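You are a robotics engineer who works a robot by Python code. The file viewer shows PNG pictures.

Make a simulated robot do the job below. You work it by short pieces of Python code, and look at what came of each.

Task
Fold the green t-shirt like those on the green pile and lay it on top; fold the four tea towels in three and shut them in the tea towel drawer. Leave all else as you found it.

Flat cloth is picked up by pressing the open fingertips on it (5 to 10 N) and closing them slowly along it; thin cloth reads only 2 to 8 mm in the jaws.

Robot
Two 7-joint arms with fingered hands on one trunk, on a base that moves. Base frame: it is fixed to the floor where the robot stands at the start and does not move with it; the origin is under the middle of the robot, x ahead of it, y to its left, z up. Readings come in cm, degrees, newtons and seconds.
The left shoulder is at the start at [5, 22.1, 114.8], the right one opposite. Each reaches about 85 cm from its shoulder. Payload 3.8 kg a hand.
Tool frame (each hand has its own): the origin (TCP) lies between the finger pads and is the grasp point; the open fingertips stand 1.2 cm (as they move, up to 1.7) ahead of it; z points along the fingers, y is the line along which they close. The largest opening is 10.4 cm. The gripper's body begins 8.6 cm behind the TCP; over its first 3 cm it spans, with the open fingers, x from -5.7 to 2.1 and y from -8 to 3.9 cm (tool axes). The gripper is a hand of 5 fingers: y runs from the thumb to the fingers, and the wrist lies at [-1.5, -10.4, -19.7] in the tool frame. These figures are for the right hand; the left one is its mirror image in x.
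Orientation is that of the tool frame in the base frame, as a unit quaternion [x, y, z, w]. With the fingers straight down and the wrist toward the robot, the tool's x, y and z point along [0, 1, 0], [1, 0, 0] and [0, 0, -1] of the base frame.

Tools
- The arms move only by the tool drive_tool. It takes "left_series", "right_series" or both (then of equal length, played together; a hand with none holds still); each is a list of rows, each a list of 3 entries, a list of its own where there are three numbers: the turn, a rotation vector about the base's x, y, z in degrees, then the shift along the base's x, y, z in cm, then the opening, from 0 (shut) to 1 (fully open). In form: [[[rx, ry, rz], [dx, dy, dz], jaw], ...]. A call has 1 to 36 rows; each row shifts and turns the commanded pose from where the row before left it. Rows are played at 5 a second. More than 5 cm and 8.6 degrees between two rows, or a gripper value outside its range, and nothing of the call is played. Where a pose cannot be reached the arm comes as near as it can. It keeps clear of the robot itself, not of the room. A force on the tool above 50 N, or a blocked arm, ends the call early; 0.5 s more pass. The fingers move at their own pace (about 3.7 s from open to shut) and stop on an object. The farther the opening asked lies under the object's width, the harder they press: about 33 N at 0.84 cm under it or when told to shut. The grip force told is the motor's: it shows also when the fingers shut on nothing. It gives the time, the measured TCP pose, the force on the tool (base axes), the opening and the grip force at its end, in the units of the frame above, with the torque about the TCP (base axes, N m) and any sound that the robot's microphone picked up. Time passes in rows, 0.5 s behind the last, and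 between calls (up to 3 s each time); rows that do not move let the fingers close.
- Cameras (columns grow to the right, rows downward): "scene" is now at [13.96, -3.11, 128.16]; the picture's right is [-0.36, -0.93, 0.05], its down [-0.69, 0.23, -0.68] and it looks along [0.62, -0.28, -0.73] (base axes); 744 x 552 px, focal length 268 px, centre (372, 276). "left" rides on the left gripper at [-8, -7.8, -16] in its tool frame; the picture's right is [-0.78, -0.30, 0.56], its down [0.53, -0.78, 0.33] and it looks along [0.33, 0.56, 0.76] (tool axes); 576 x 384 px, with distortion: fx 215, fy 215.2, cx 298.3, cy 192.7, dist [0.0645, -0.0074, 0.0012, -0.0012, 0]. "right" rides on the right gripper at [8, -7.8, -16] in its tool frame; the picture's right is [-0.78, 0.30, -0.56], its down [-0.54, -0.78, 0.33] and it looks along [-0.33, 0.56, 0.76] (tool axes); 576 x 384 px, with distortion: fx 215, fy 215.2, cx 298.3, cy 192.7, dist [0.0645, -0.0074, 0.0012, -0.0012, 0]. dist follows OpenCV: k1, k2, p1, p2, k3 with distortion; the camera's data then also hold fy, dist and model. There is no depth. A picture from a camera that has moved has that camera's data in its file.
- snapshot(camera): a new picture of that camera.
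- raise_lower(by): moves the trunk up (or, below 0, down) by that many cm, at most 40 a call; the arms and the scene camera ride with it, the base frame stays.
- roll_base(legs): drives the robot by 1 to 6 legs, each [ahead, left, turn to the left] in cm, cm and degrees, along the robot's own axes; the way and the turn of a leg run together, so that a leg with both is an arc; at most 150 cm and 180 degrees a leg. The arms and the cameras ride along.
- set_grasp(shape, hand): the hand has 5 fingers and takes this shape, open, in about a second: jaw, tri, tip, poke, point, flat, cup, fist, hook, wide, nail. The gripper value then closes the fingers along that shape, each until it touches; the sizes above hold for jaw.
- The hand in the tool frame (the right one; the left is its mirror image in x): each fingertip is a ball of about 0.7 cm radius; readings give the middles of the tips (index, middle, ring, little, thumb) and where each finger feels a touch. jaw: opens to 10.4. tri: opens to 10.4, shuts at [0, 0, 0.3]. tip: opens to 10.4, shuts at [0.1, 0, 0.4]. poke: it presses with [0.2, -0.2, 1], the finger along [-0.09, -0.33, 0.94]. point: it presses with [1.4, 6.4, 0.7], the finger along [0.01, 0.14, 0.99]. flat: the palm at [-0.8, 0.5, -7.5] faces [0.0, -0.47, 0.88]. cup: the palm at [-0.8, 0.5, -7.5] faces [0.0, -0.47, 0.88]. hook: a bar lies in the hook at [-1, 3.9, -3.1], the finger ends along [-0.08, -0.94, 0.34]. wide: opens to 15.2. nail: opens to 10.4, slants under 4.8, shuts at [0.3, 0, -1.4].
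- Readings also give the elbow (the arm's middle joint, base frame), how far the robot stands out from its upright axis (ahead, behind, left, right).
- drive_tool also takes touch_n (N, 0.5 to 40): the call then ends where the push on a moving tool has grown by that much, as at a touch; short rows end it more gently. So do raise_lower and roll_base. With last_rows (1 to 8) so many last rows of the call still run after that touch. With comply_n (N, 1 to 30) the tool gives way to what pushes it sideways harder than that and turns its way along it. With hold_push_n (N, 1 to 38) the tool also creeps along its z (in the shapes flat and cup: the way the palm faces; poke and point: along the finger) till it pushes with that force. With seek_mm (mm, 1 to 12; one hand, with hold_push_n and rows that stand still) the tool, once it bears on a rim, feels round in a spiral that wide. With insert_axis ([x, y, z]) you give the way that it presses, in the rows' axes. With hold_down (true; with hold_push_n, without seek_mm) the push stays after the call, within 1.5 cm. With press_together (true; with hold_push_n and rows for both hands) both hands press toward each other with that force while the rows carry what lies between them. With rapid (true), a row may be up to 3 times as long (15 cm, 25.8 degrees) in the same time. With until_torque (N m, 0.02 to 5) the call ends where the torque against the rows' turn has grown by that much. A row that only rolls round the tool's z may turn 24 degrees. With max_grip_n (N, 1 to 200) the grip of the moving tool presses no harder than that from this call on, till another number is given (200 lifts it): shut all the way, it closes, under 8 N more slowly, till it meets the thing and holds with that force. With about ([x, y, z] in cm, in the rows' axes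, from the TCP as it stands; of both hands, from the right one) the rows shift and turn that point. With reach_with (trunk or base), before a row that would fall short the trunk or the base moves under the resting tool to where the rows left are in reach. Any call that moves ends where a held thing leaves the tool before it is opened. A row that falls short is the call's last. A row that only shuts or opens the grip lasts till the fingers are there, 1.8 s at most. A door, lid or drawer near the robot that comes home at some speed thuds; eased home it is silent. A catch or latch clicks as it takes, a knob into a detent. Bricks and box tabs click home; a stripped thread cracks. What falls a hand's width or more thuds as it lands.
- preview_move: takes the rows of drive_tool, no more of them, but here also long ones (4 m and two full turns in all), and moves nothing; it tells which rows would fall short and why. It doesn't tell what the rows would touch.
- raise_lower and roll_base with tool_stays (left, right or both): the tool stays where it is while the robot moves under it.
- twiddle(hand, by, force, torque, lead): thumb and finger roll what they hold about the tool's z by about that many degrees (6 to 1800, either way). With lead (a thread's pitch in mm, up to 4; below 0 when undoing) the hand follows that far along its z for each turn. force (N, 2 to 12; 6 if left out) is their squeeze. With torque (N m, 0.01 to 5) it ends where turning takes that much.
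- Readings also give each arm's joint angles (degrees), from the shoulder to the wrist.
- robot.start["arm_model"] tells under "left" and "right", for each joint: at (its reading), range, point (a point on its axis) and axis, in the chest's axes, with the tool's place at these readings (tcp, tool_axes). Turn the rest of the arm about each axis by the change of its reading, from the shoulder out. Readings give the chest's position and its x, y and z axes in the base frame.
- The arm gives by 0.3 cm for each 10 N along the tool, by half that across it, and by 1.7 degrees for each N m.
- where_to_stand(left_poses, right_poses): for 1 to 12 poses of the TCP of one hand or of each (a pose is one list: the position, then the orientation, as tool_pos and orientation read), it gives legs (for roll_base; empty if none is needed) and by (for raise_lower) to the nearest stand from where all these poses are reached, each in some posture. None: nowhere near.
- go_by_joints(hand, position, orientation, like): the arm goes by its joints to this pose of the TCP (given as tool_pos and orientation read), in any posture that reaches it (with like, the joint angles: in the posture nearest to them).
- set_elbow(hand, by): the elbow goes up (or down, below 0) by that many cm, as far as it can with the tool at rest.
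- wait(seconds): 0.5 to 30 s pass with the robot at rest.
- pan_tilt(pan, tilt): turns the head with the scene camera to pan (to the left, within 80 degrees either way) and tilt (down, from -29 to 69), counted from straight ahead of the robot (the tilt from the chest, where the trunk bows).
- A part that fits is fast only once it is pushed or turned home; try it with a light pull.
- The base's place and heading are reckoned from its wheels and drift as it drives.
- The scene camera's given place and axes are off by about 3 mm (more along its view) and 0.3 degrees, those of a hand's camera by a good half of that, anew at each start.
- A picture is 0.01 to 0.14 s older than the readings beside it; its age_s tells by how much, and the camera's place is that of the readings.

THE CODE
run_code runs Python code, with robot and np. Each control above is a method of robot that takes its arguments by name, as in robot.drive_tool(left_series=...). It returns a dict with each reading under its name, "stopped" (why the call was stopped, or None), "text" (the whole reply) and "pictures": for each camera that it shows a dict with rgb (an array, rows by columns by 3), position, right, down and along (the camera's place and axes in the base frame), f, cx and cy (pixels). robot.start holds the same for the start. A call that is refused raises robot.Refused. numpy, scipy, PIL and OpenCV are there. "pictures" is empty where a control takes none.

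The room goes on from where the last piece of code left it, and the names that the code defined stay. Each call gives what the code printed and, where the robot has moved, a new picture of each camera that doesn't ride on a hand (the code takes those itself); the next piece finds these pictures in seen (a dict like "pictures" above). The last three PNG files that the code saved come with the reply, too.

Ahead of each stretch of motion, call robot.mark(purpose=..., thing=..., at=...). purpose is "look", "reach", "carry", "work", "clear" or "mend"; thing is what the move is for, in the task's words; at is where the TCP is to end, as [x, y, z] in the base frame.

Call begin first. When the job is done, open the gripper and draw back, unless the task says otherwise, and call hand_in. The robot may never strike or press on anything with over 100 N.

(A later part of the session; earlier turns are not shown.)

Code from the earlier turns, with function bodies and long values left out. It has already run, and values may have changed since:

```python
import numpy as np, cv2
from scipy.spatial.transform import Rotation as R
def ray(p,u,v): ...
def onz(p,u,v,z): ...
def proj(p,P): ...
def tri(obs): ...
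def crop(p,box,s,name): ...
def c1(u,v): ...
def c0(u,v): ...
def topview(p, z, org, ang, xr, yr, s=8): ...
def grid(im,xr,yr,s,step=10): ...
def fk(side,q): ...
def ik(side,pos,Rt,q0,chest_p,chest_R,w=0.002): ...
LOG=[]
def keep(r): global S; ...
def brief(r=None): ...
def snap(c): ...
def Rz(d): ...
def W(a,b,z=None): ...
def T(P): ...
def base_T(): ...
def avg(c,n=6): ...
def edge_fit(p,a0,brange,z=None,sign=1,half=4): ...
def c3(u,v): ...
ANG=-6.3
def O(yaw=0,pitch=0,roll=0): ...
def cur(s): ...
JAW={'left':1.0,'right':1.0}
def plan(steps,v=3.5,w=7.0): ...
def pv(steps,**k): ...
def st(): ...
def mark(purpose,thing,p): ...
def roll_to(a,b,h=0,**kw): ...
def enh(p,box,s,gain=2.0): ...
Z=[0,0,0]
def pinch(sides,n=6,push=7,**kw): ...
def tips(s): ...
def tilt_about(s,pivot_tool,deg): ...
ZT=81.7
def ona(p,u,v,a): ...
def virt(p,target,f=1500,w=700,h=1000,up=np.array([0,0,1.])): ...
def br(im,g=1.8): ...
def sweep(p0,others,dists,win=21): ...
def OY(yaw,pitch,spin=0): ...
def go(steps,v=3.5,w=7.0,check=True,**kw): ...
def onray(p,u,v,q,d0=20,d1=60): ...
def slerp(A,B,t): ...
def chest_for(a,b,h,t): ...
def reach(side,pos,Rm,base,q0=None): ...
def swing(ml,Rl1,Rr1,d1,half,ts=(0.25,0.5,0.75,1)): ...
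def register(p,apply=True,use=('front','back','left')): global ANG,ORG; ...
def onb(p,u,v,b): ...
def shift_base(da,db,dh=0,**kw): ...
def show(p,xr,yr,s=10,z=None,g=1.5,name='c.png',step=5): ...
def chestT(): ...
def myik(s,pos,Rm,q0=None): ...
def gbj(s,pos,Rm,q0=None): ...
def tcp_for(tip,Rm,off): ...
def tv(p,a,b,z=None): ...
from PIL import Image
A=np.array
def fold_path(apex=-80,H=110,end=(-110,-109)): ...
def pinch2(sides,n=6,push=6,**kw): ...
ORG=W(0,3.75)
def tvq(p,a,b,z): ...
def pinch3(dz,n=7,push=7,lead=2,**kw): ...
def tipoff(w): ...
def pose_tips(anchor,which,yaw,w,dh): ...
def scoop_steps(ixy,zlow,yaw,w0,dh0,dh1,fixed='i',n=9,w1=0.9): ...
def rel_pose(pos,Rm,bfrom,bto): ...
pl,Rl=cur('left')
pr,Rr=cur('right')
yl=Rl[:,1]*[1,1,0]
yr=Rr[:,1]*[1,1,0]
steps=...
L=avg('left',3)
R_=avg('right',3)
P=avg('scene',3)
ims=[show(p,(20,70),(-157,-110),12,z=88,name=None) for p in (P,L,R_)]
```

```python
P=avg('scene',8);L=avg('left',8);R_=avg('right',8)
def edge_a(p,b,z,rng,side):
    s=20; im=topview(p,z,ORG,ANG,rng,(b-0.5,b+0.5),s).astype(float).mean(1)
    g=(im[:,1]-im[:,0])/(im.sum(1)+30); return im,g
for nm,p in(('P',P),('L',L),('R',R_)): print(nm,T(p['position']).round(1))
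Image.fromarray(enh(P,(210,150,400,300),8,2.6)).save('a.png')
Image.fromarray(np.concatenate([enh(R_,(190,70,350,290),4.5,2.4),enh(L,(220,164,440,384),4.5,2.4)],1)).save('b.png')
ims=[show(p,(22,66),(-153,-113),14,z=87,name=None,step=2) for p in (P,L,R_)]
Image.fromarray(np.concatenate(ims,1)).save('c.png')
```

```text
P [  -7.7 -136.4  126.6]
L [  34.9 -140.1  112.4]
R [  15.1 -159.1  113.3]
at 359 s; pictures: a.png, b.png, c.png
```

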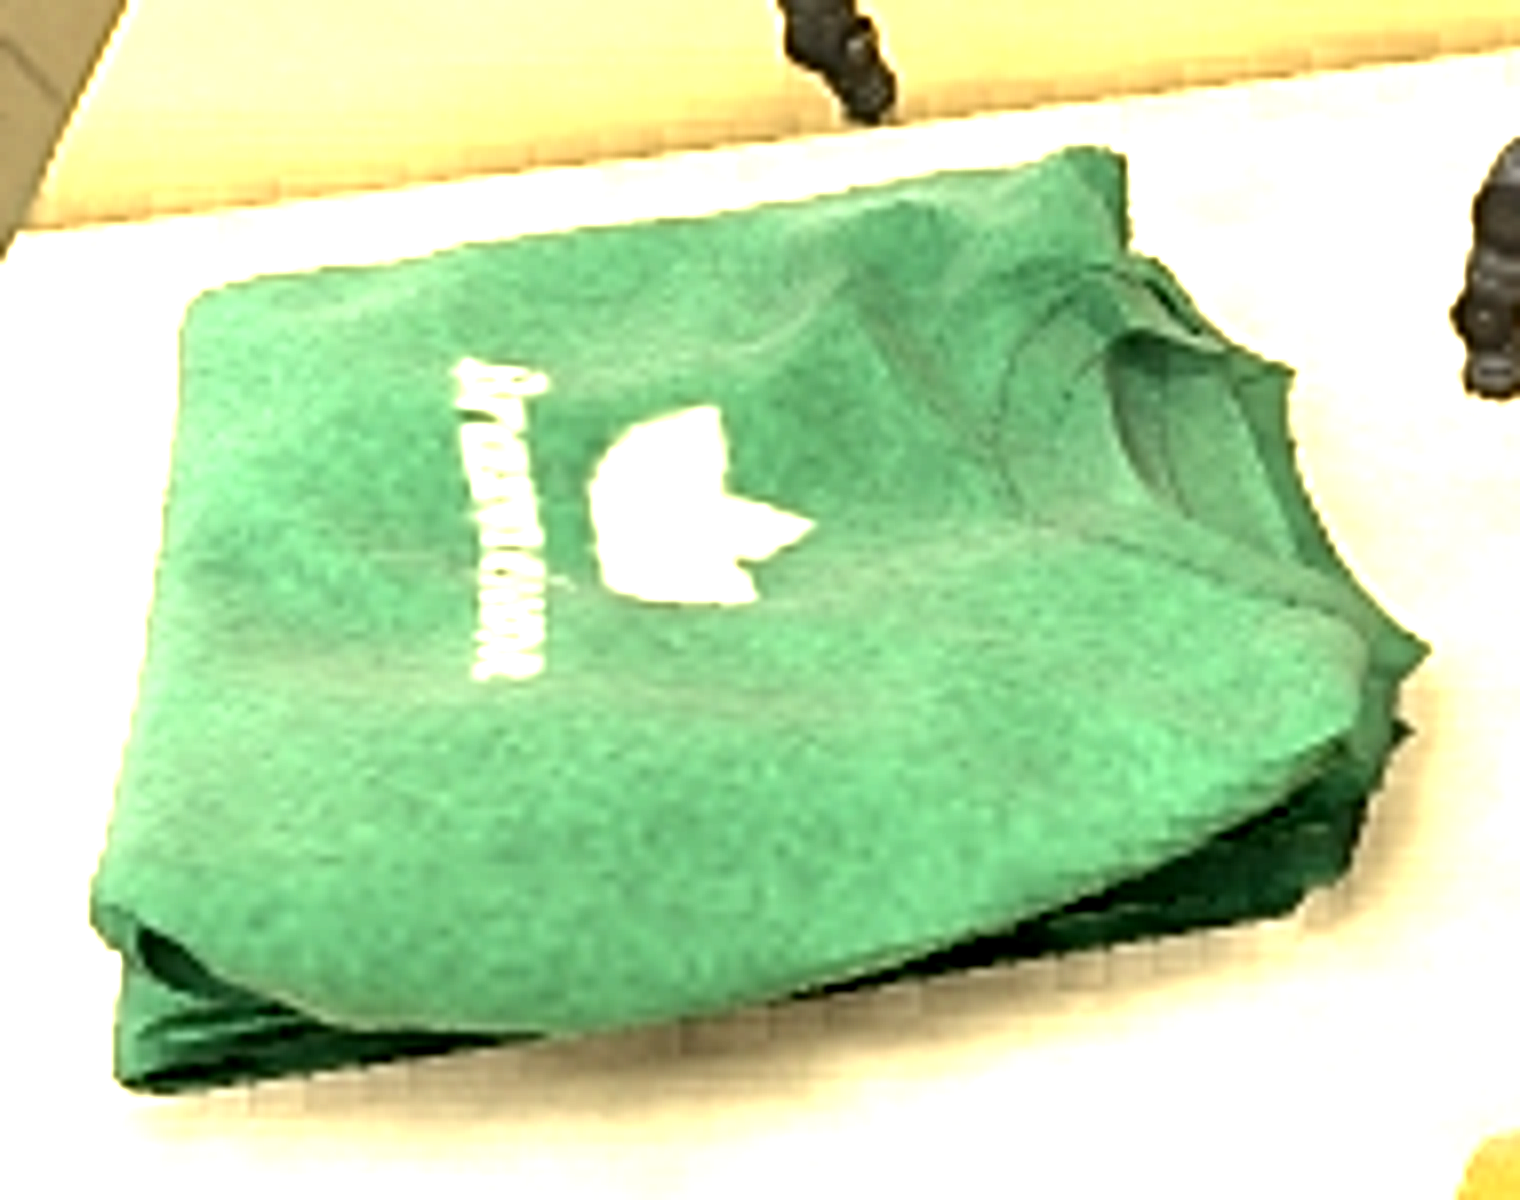

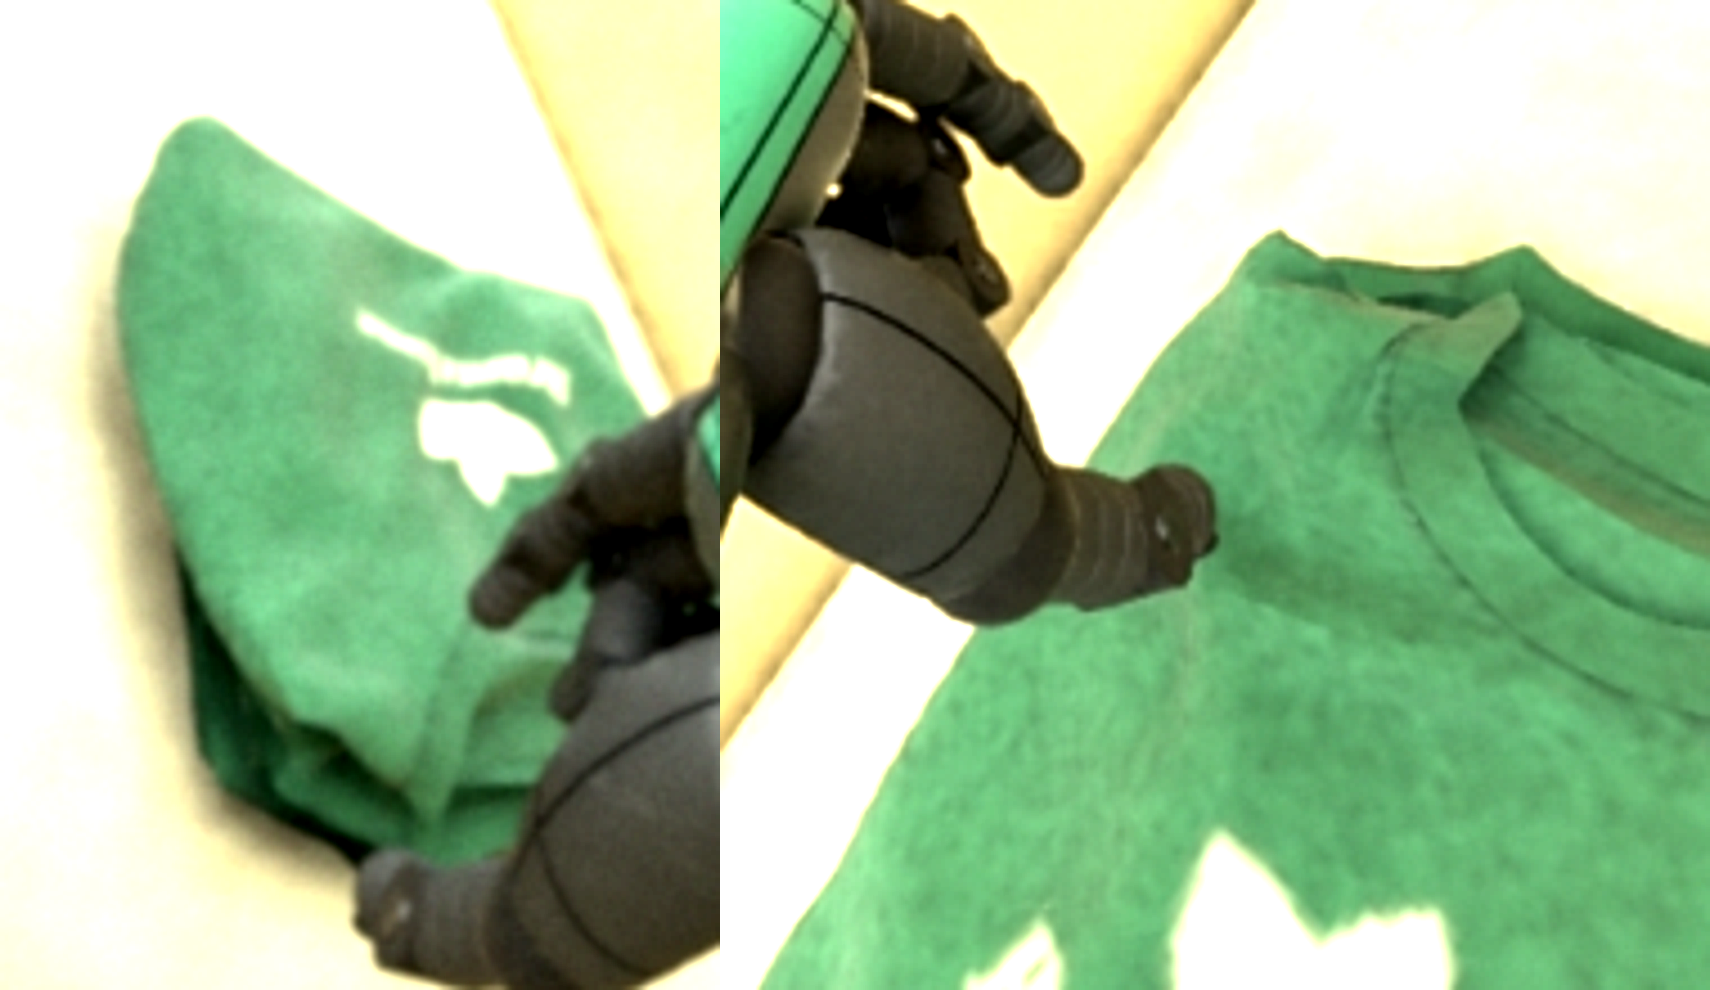

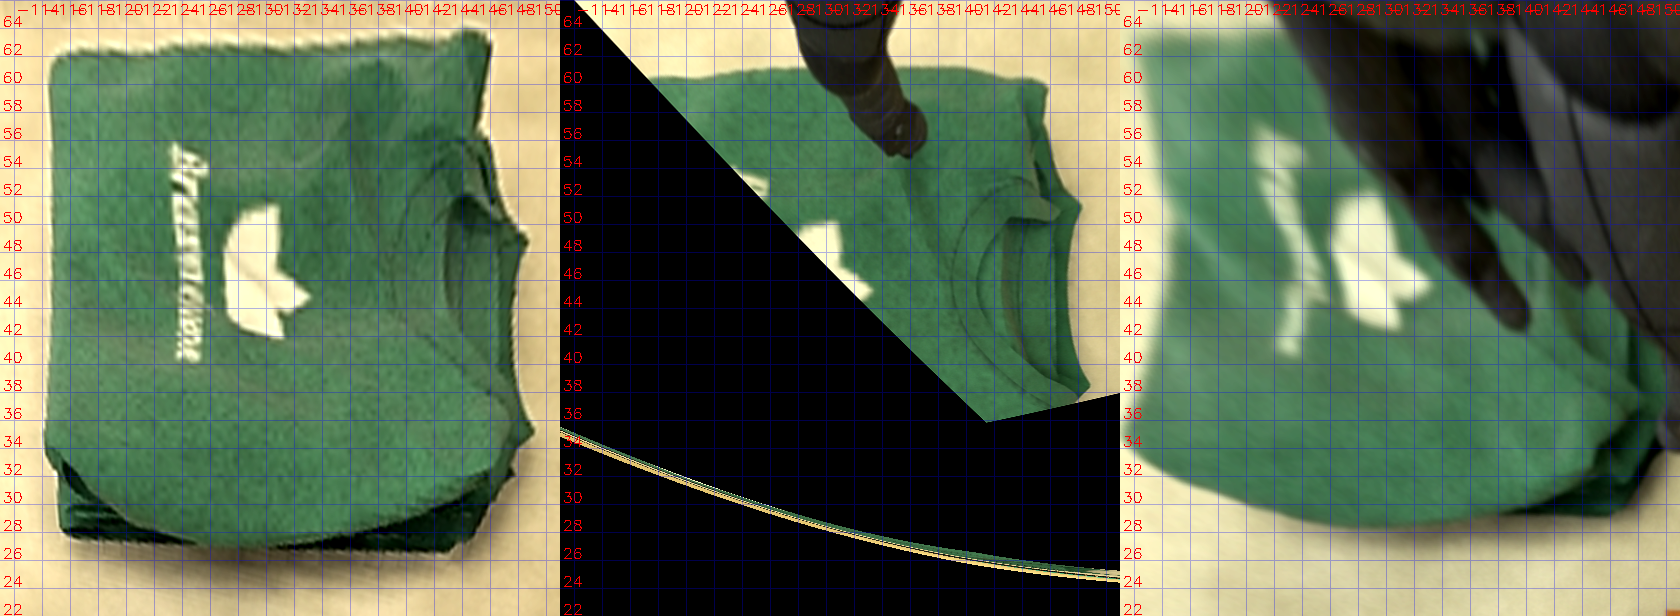

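```python
Image.fromarray(enh(P,(370,240,500,390),8,1.5)).save('a.png')
Image.fromarray(enh(P,(505,220,645,330),10,2.0)).save('b.png')
show(P,(-2,45),(-202,-138),20,z=ZT+1.5,name='c.png')
```

```text
at 359 s; pictures: a.png, b.png, c.png
```

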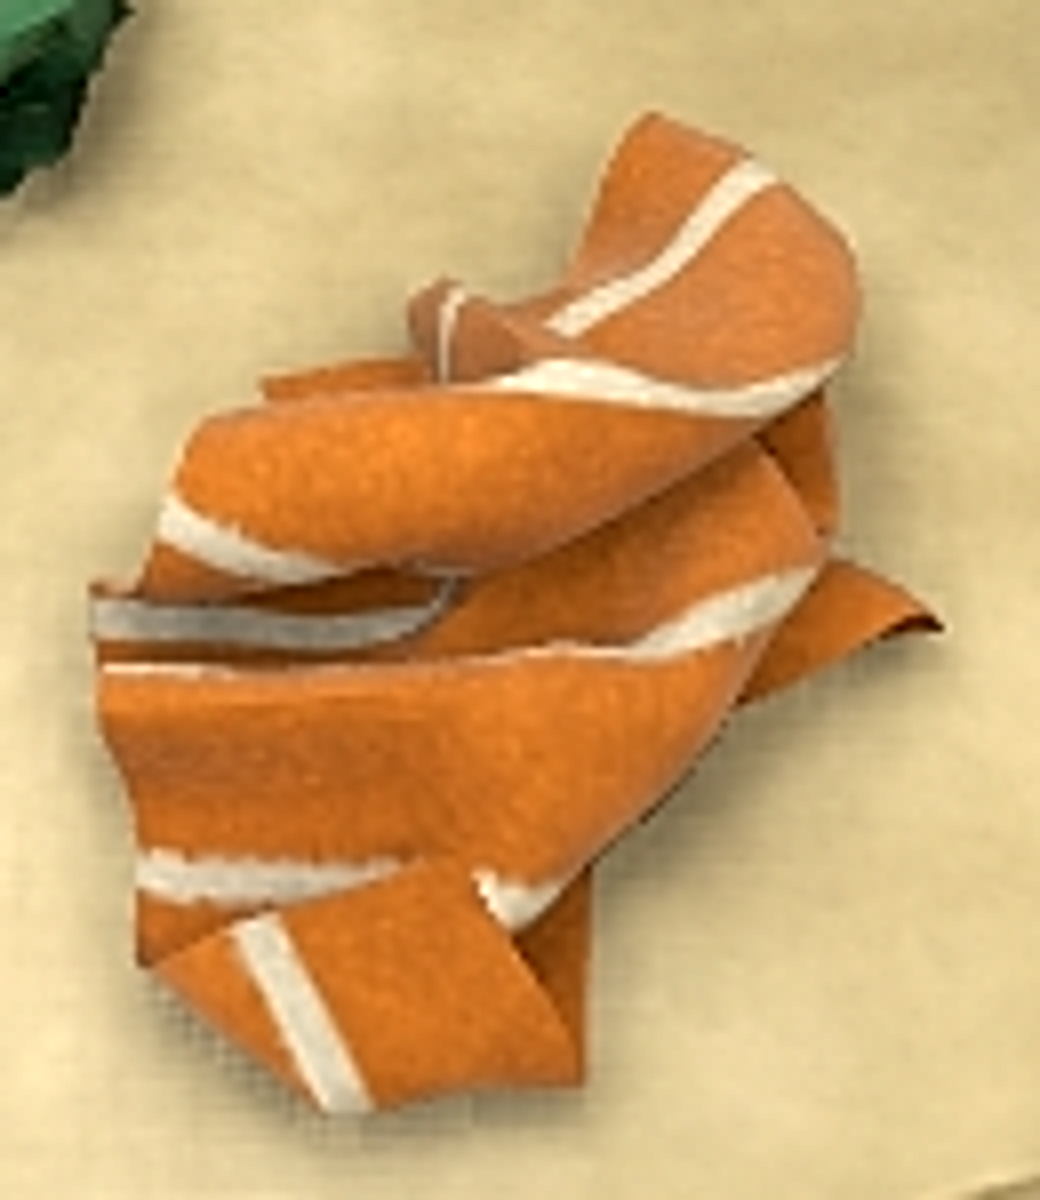

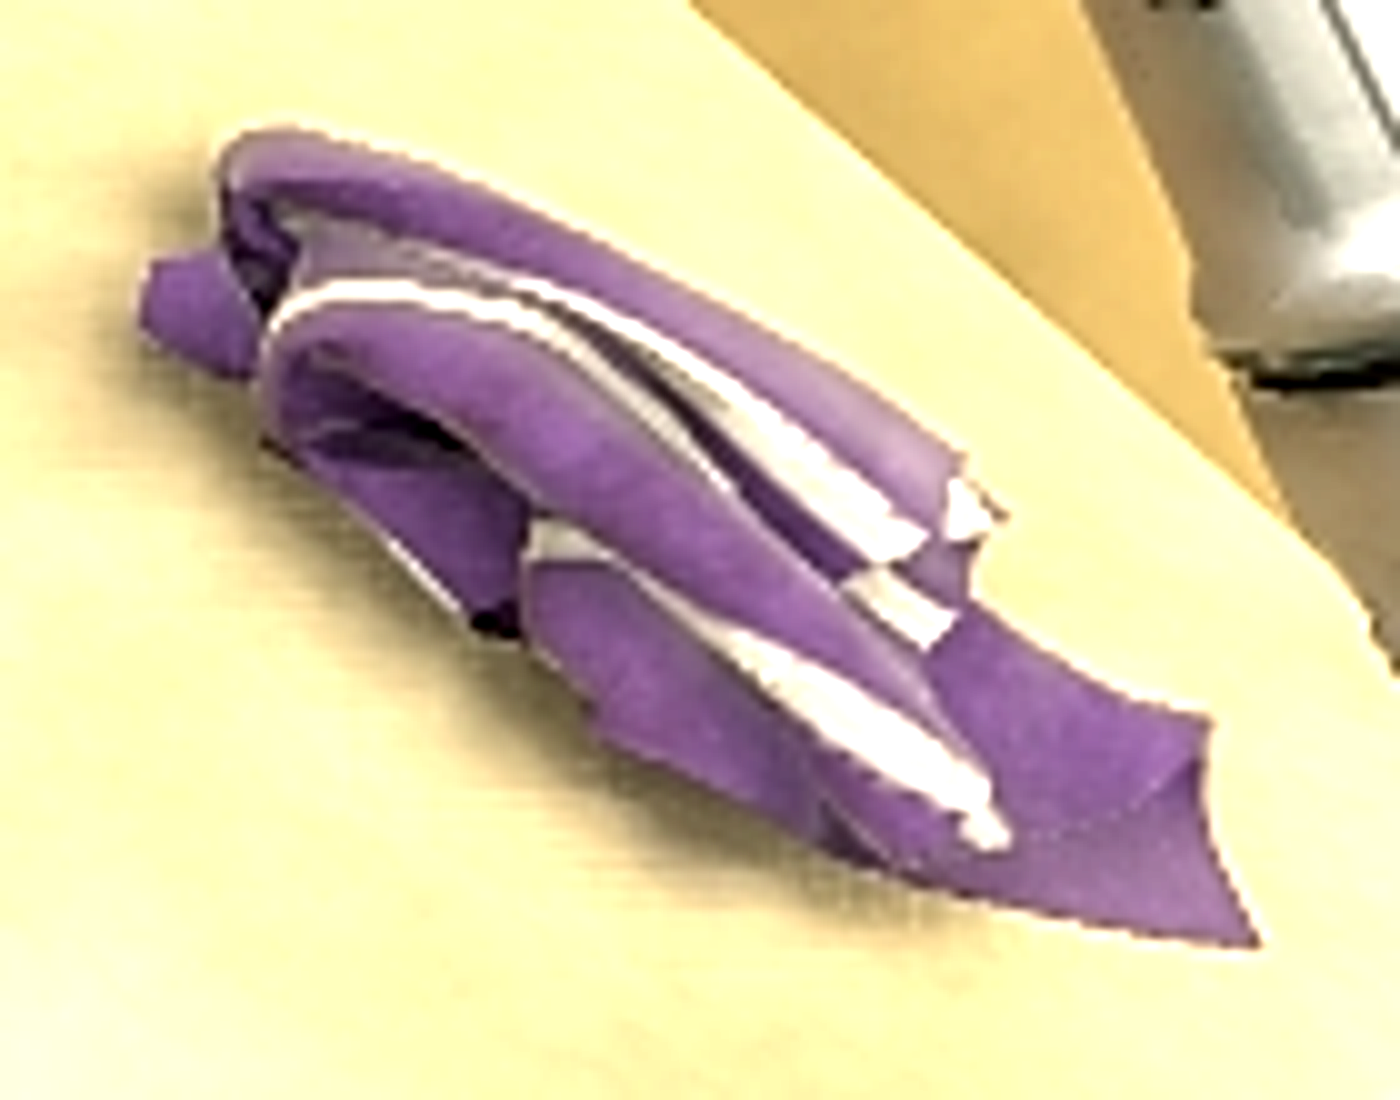

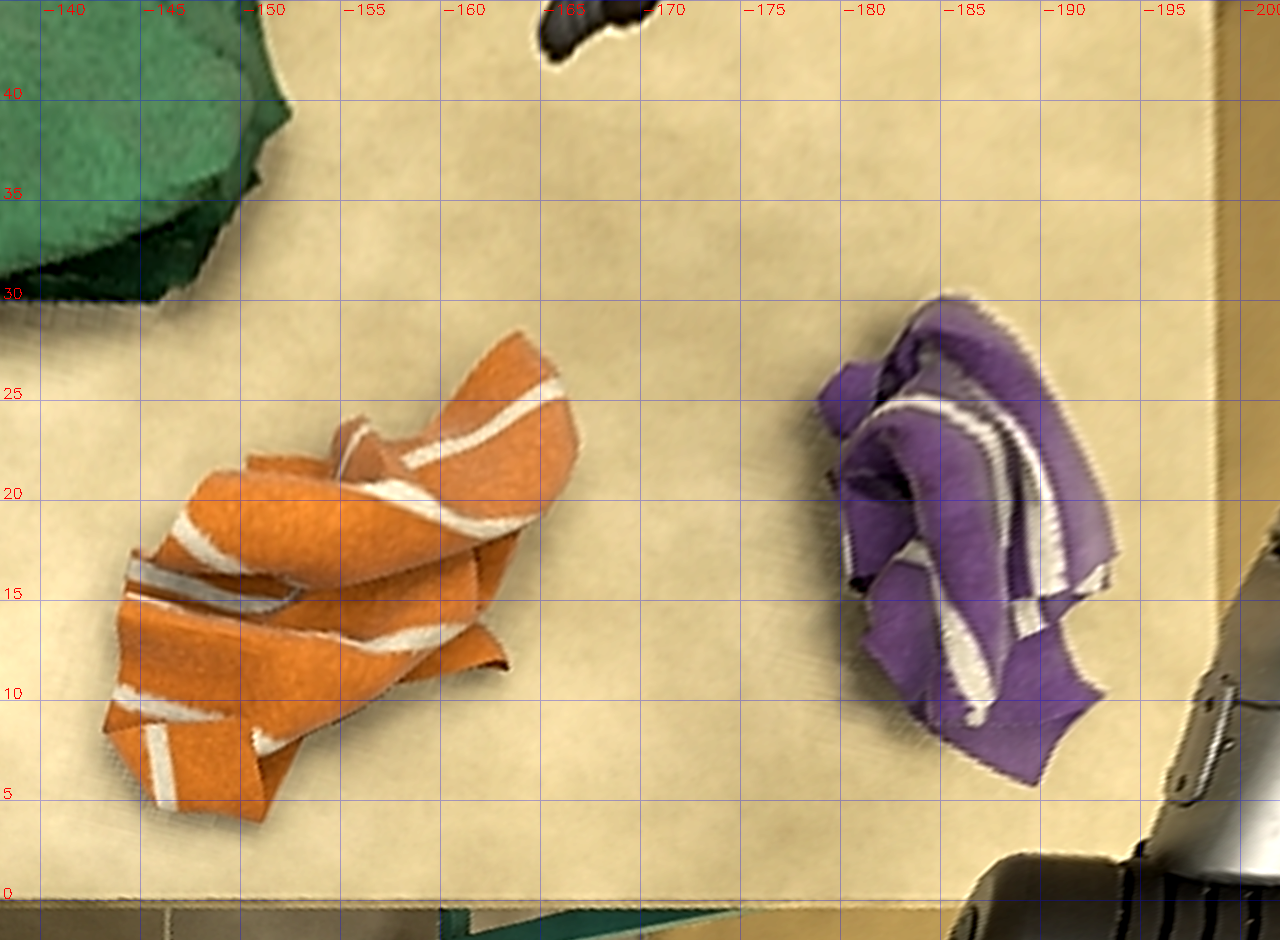

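```python
mark('reach','tea towels',(11,-165,94))
keep(robot.raise_lower(by=11))
r=roll_to(-30,-157,0); print(r['stopped'])
P=avg('scene',4); register(P,use=('front','back','right'))
r=go([dict(l=(A([9,-143,99]),OY(-45,10),0.5),r=(A([11,-168,95]),OY(55,8),0.45),v=4)]); st()
L=avg('left',4);R_=avg('right',4);P=avg('scene',4)
Image.fromarray(np.concatenate([enh(L,(150,0,576,384),1.9,1.5),enh(R_,(0,0,426,384),1.9,1.5)],1)).save('b.png')
Image.fromarray(enh(P,(280,290,480,440),7,1.5)).save('a.png')
ims=[show(p,(-2,33),(-170,-138),17,z=ZT+1,name=None) for p in (P,L,R_)]
Image.fromarray(np.concatenate(ims,1)).save('c.png')
```

```text
None
reg [ 1.5  -0.33] deg -0.45 {'r': (23, 0.0), 'b': (52, 0.1), 'f': (27, -0.1)}
t 366.2 stopped: None base [ -30.4 -157.    -0.2] chest [ -32.  -156.8  125.4] pitch 2.7 trunk [-32.6, 13.0]
  left [   8.8 -143.    99. ] y [ 0.7  -0.69  0.18] z [ 0.13 -0.12 -0.98] F [ 0.3 -0.1 -0.2] w 5.17 g 0.1 q [3, 43, -8, 135, 54, -70, -6] elb [ -25. -115.  104.]
  right [  10.9 -168.    95. ] y [0.57 0.81 0.14] z [ 0.08  0.11 -0.99] F [ 0.1  0.9 -0.1] w 4.59 g 0.0 q [15, 45, -24, 123, 60, -64, -15] elb [ -21. -199.  105.]
   left joints allow a turn about the tool's z of [200.0, -100.0]
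   right joints allow a turn about the tool's z of [120.0, -180.0]
at 366 s; pictures: scene, b.png, a.png, c.png
```

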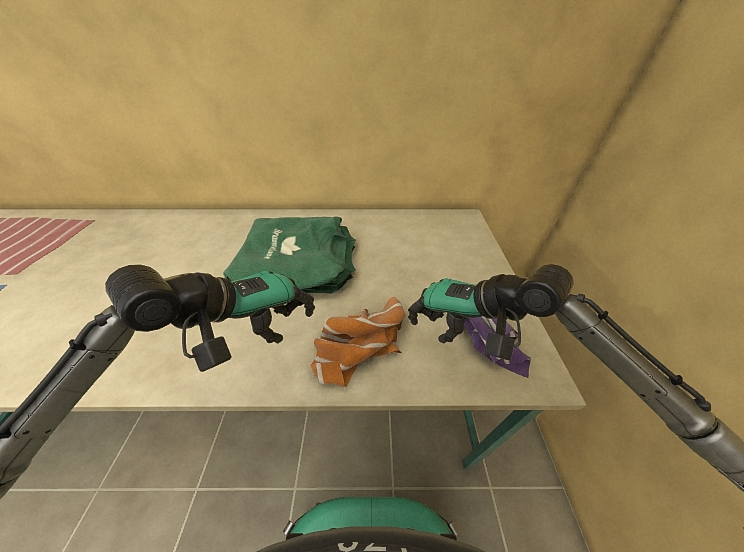

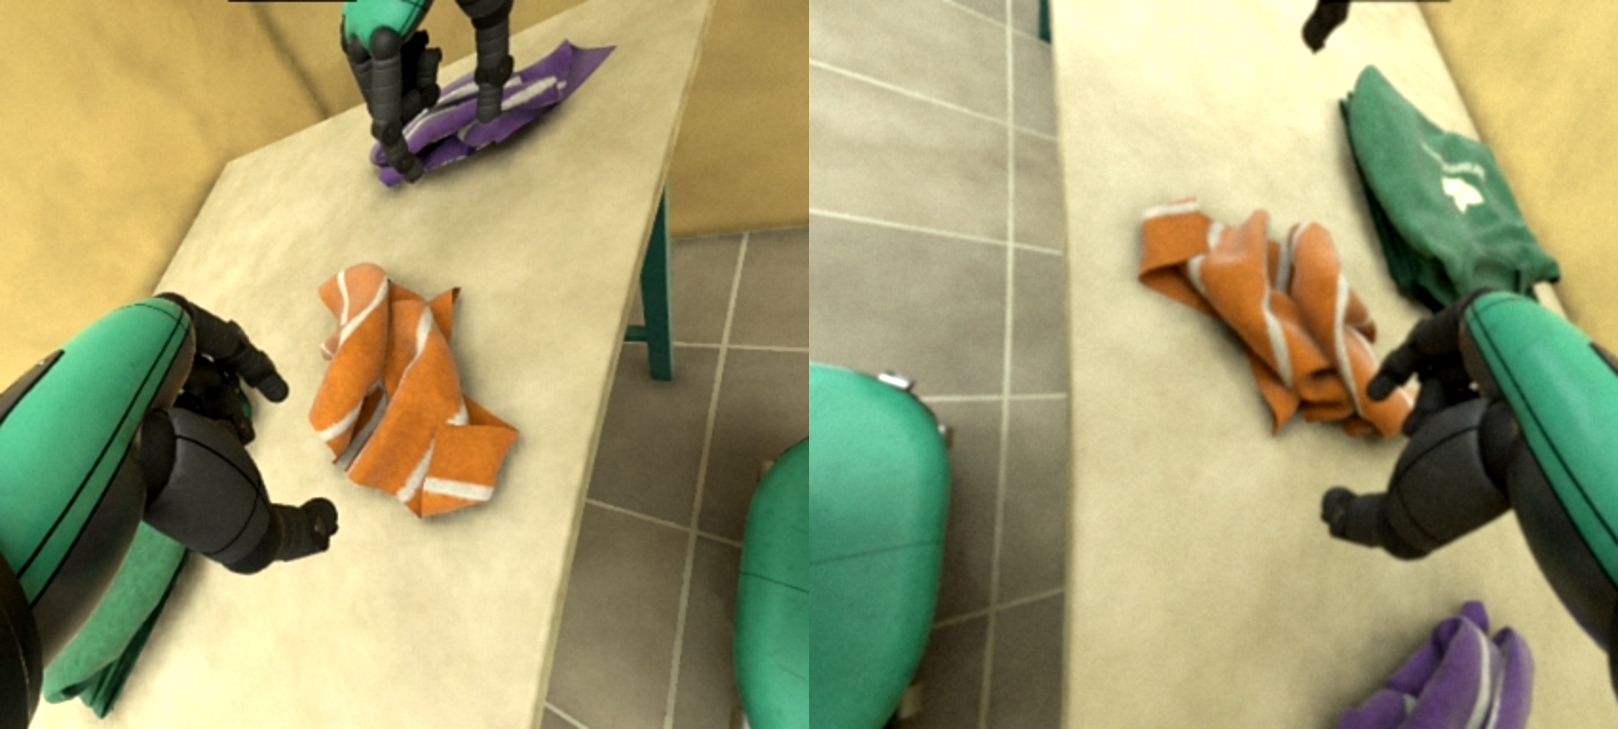

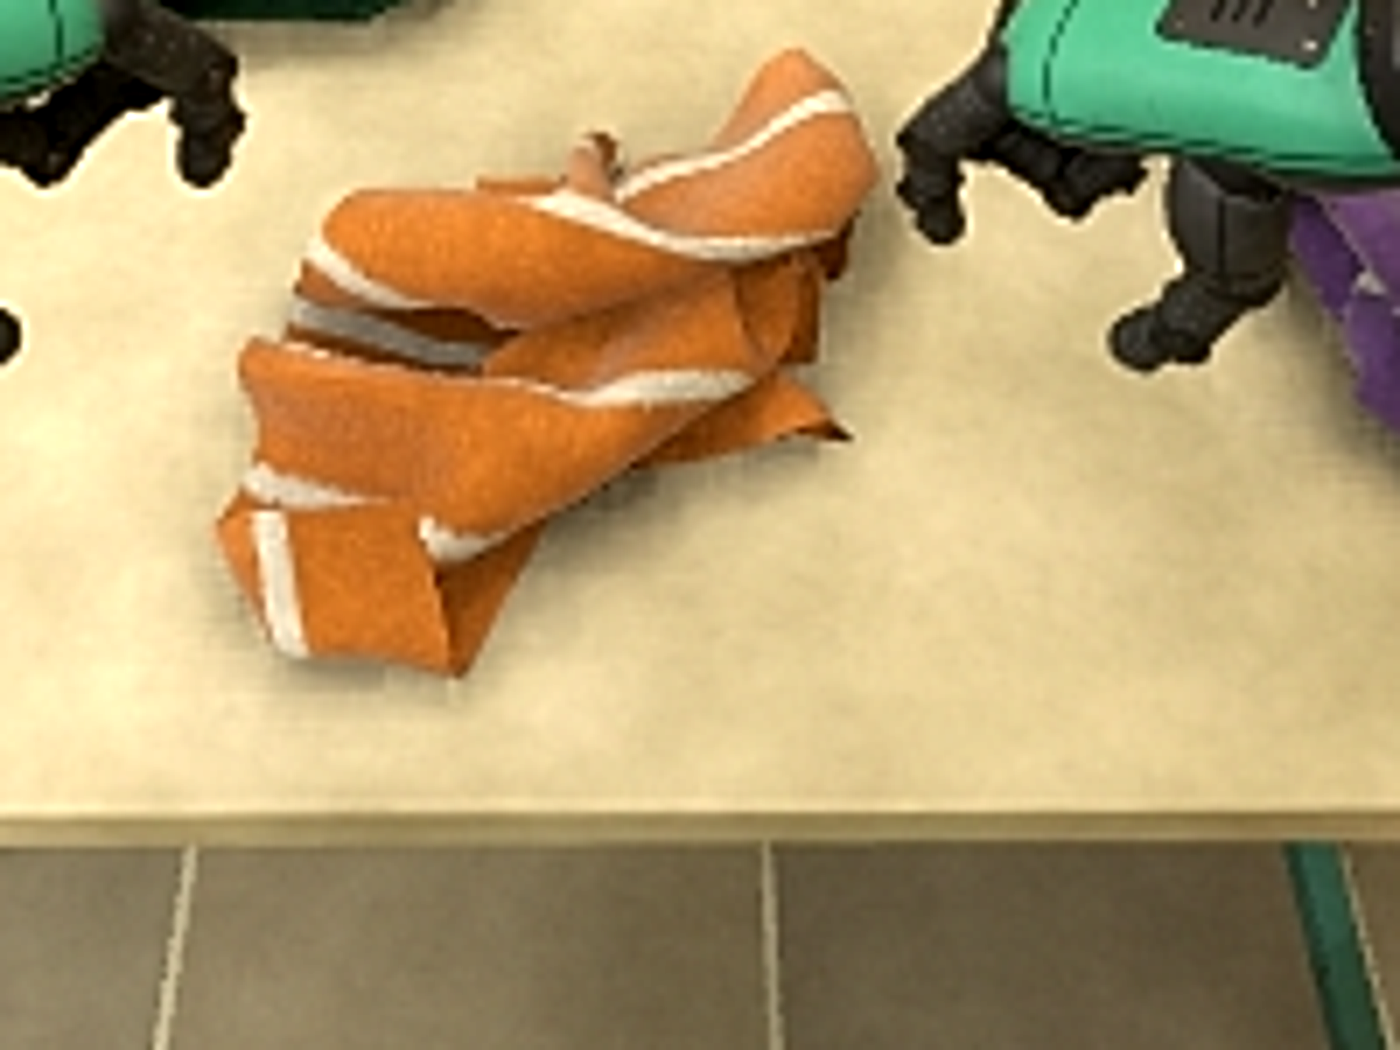

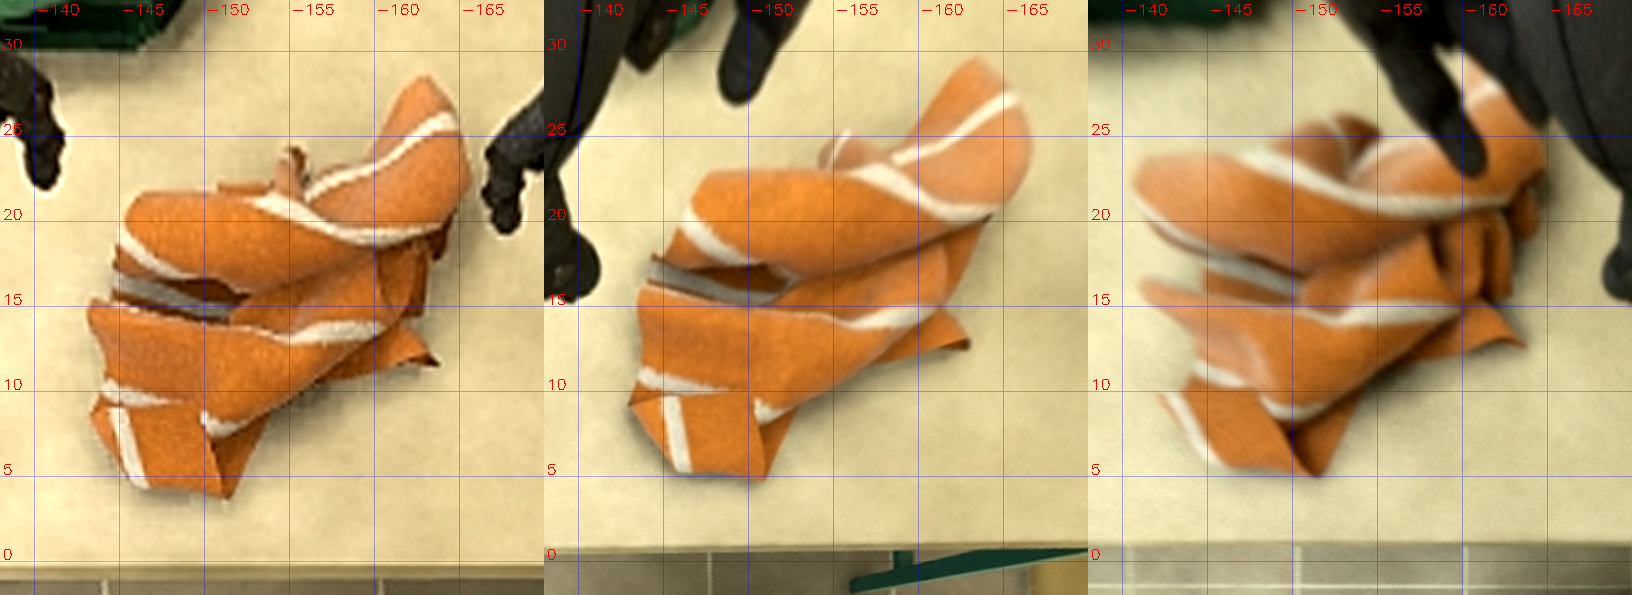

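```python
ZC={'left':82.7,'right':83.05}   # tip centre height at table contact, as told by each arm
def scoop_prep(spec,up=0.5):
    return {s[0]:(lambda x:(x[0]+[0,0,up],x[1],x[2]))(scoop_steps(v['xy'],v.get('z',ZC[s]),v['yaw'],v['w'],v.get('dh0',0.1),v.get('dh1',0.1),v.get('fixed','i'))[0]) for s,v in spec.items()}
def scoop(spec,push=6,lead=4,n=None,w1=0.4,**kw):
    n=n or int(np.ceil(max(v['w'] for v in spec.values())/0.5))
    o={}
    for s,v in spec.items():
        ss=scoop_steps(v['xy'],v.get('z',ZC[s]),v['yaw'],v['w'],v.get('dh0',0.1),v.get('dh1',0.1),v.get('fixed','i'),n=n,w1=v.get('w1',w1))
        rows=[[Z,Z,float(ss[0][2])]]*lead
        for (p0,R0,_),(p1,R1,j) in zip(ss[:-1],ss[1:]):
            rows.append([(Rz(ANG)@R.from_matrix(R1@R0.T).as_rotvec(degrees=True)).tolist(),(Rz(ANG)@(p1-p0)).tolist(),float(j)])
        o[s+'_series']=rows+[[Z,Z,0.0]]*3
    k0=0
    for k in range(3):
        r=keep(robot.drive_tool(hold_push_n=push,**{a:b[k0:] for a,b in o.items()},**kw))
        if not r['stopped']: break
        print('scoop stop:',r['stopped'])
        if 'left the tool' not in r['stopped']: break
        k0+=int(r['stopped'].split('row ')[1].split()[0])
        if k0>=len(rows)+3: break
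    for s in spec: JAW[s]=0.0
    return r
def look(scale=2.2,box=None):
    global L,R_,P
    L=avg('left',3);R_=avg('right',3);P=avg('scene',3)
    Image.fromarray(np.concatenate([enh(L,(200,110,440,320),3.4,scale),enh(R_,(150,110,390,320),3.4,scale)],1)).save('b.png')
spec={'right':dict(xy=(13.3,-161.0),yaw=70,w=3.0,dh0=0.15,dh1=0.1)}
pp=scoop_prep(spec)
mark('reach','tea towels',tuple(pp['r'][0]))
r=go([dict(r=(pp['r'][0]+[-0.3,-0.8,3.5],pp['r'][1],pp['r'][2]),v=2.8),dict(r=pp['r'],v=1.5)])
R0=avg('right',3)
r=scoop(spec); st(); print(tips('right').round(2)[[0,4]])
R_=avg('right',3)
Image.fromarray(np.concatenate([enh(R0,(150,110,390,320),3.4,1.6),enh(R_,(150,110,390,320),3.4,1.6)],1)).save('b.png')
```

```text
t 372.7 stopped: None base [ -30.4 -157.    -0.2] chest [ -32.1 -156.9  125.4] pitch 2.6 trunk [-32.6, 13.0]
  left [   8.8 -143.    99.1] y [ 0.7  -0.69  0.18] z [ 0.13 -0.12 -0.98] F [ 0.4  0.1 -0.1] w 5.17 g 0.0 q [3, 43, -8, 135, 54, -70, -6] elb [ -25. -115.  104.]
  right [  13.  -161.9   83.4] y [0.34 0.93 0.13] z [ 0.05  0.13 -0.99] F [-2.2 -0.8  6.2] w 0.0 g 28.0 q [22, 31, -38, 98, 64, -58, -41] elb [ -18. -193.  102.]
   left_mean force [0.38, -0.08, -0.19]
   right_mean force [-2.13, 0.01, 5.23]
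   right joints allow a turn about the tool's z of [100.0, -160.0]
[[  13.03 -161.27   83.09]
 [  12.89 -162.1    83.11]]
at 373 s; pictures: scene, b.png
```

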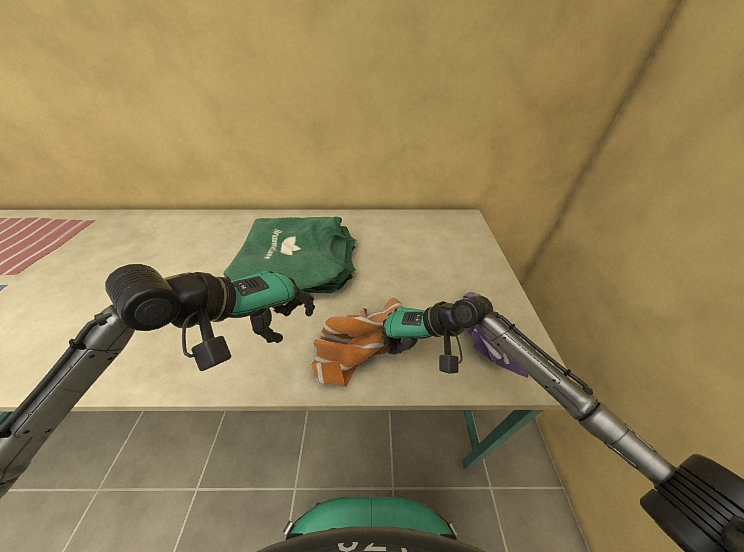

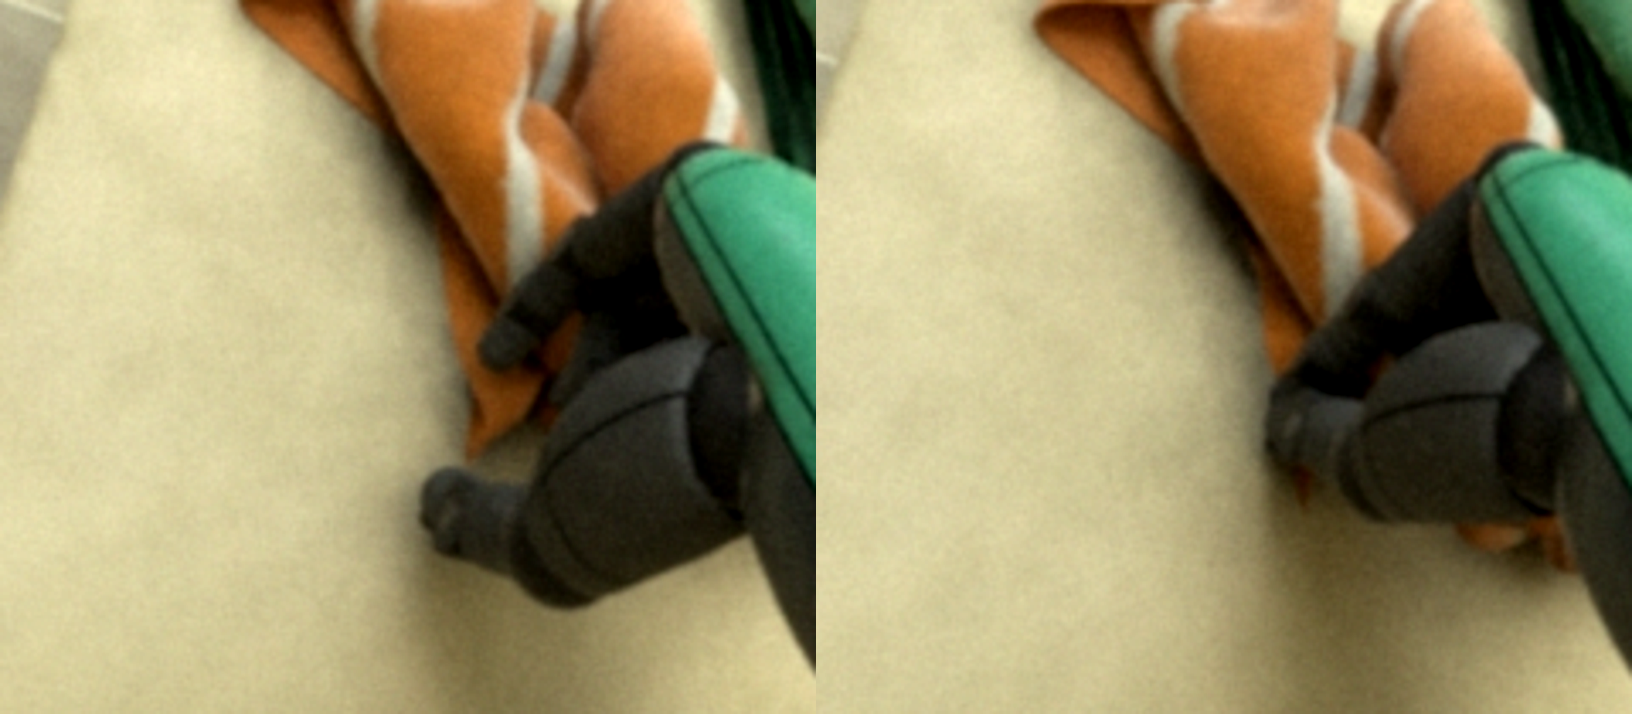

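```python
def draw(p,pts,box,s,gain=1.6,r=0.7):
    im=enh(p,box,s,gain).copy()
    for X in pts:
        X=W(*X); u,v=proj(p,X)[0]; d=(X-p['position'])@p['along']
        cv2.circle(im,(int((u-box[0])*s),int((v-box[1])*s)),max(2,int(r*p['f']/d*s)),(0,255,255),1)
    return im
l0=LOG[-2] if LOG[-2]['right_width']>2 else LOG[-3]
Rm=Rz(-ANG)@R.from_quat(l0['right_orientation']).as_matrix(); tp=(Rm@A(l0['right_fingertips']).T).T+T(l0['right_tool_pos']); print(tp.round(2)[[0,4]])
L=avg('left',4)
a=draw(R0,tp,(250,180,350,280),8); b=draw(L,tips('left'),(250,170,350,270),8)
Image.fromarray(np.concatenate([a,b],1)).save('a.png')
ims=[show(p,(7,20),(-168,-155),45,z=ZT+0.5,name=None,step=1) for p in (R0,R_,L)]
Image.fromarray(np.concatenate(ims,1)).save('c.png')
```

```text
[[  13.28 -161.09   83.71]
 [  11.88 -165.23   83.59]]
at 373 s; pictures: a.png, c.png
```

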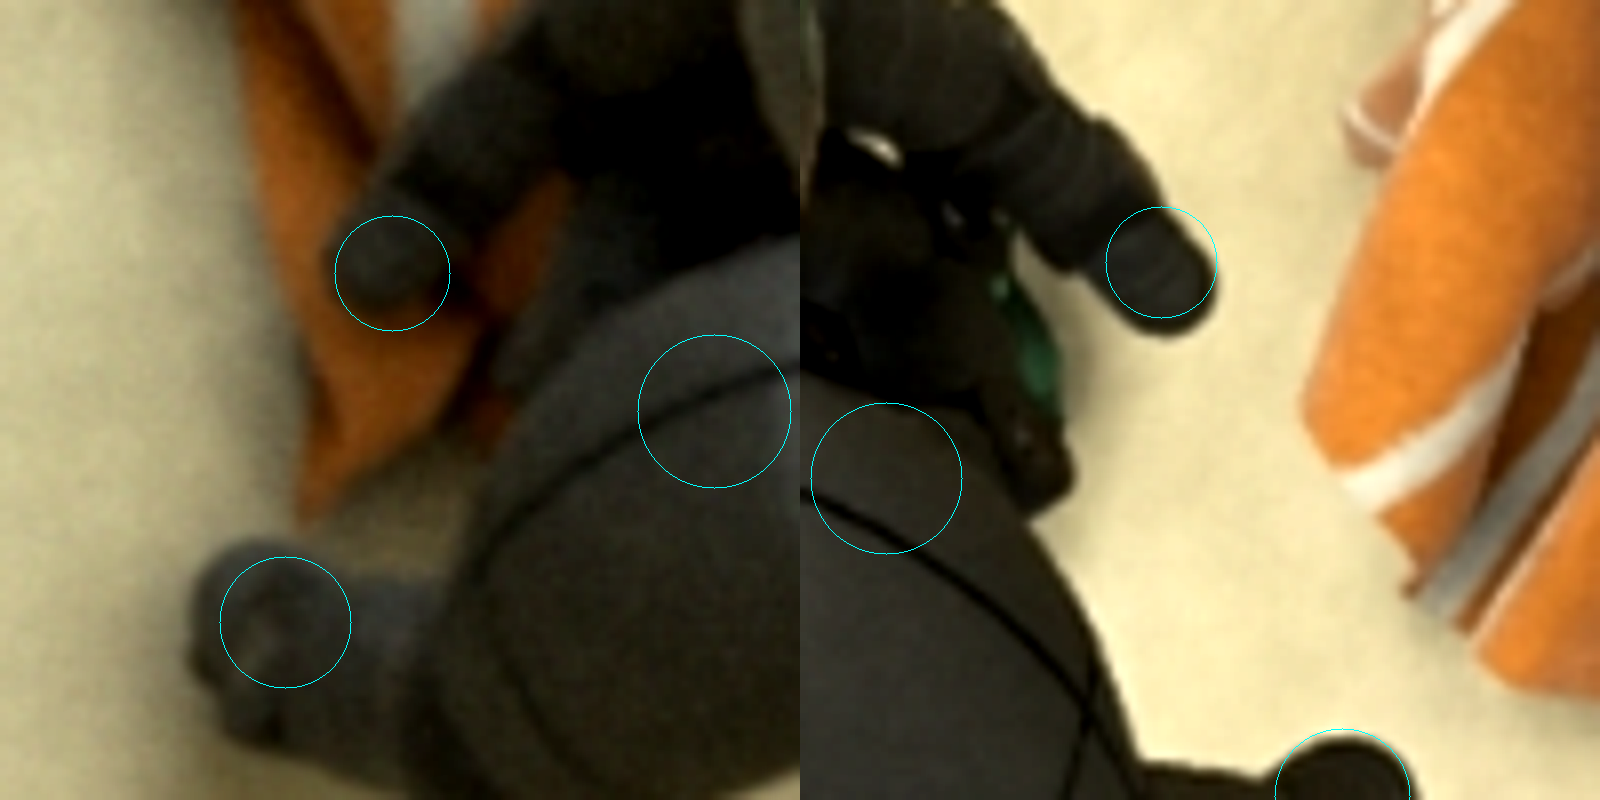

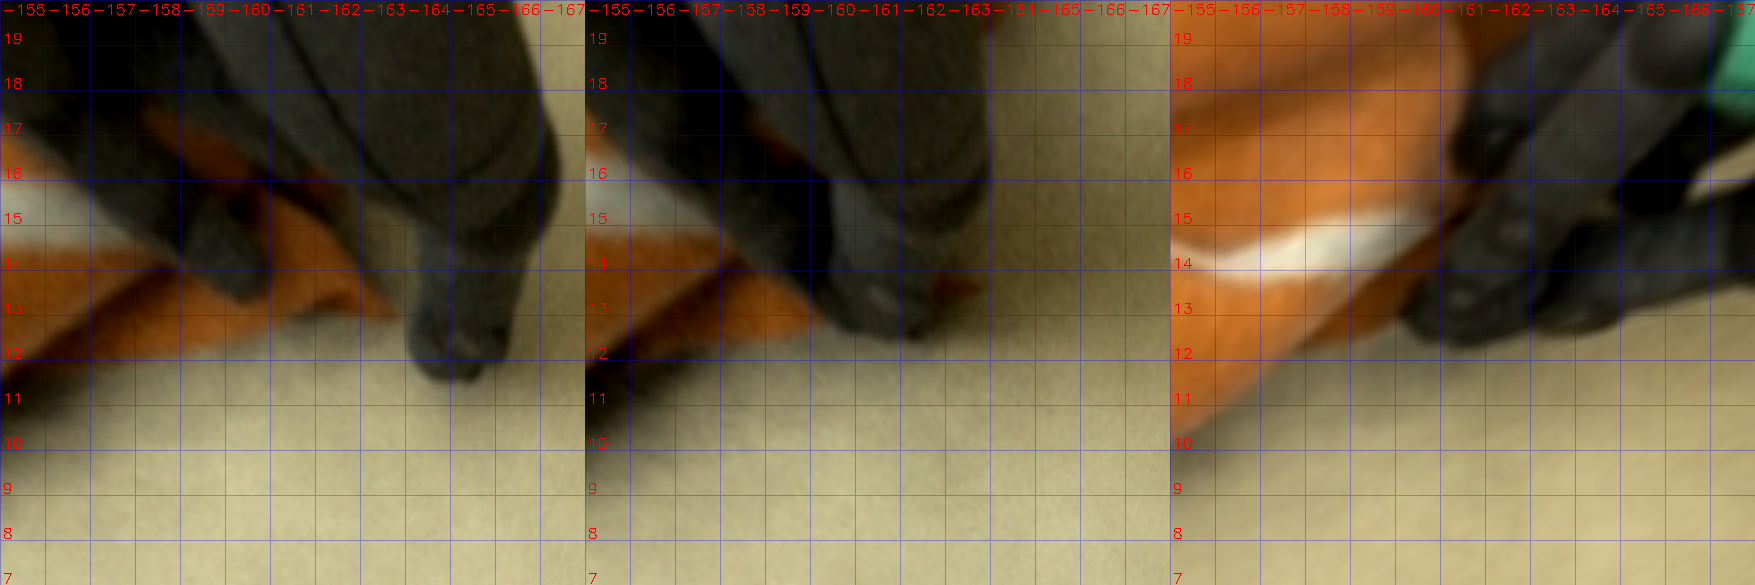

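```python
spec={'right':dict(xy=(14.4,-160.9),yaw=76,w=3.0,dh0=0.15,dh1=0.1)}
pp=scoop_prep(spec,up=0.4)
mark('mend','tea towels',tuple(pp['r'][0]))
p,Rm=cur('right')
r=go([dict(r=(p+[0.1,-0.4,1.5],None,0.0),n=1),dict(r=(pp['r'][0]+[0,-0.2,1.4],pp['r'][1],pp['r'][2]),n=5),dict(r=pp['r'],n=2)])
R0=avg('right',3)
r=scoop(spec); st(); print(tips('right').round(2)[[0,4]])
R_=avg('right',3)
Image.fromarray(np.concatenate([enh(R0,(230,160,350,280),6.5,1.8),enh(R_,(230,160,350,280),6.5,1.8)],1)).save('b.png')
```

```text
t 377.8 stopped: None base [ -30.4 -157.    -0.2] chest [ -32.1 -156.9  125.4] pitch 2.6 trunk [-32.6, 13.1]
  left [   8.8 -143.    99.1] y [ 0.7  -0.69  0.18] z [ 0.13 -0.12 -0.98] F [ 0.4 -0.1  0. ] w 5.17 g 0.2 q [3, 43, -8, 135, 54, -70, -6] elb [ -25. -115.  104.]
  right [  14.2 -161.9   83.3] y [0.24 0.96 0.13] z [ 0.03  0.13 -0.99] F [-1.6 -1.5  7.3] w 0.56 g 27.6 q [26, 30, -38, 92, 69, -61, -50] elb [ -16. -192.  102.]
   left_mean force [0.28, -0.11, -0.12]
   right_mean force [-1.65, -1.26, 6.89]
   right_touch [None, None, None, None, [0.42, -0.95, 1.1]]
   right joints allow a turn about the tool's z of [130.0, -140.0]
[[  14.18 -161.25   83.09]
 [  14.03 -162.58   83.1 ]]
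at 378 s; pictures: scene, b.png
```

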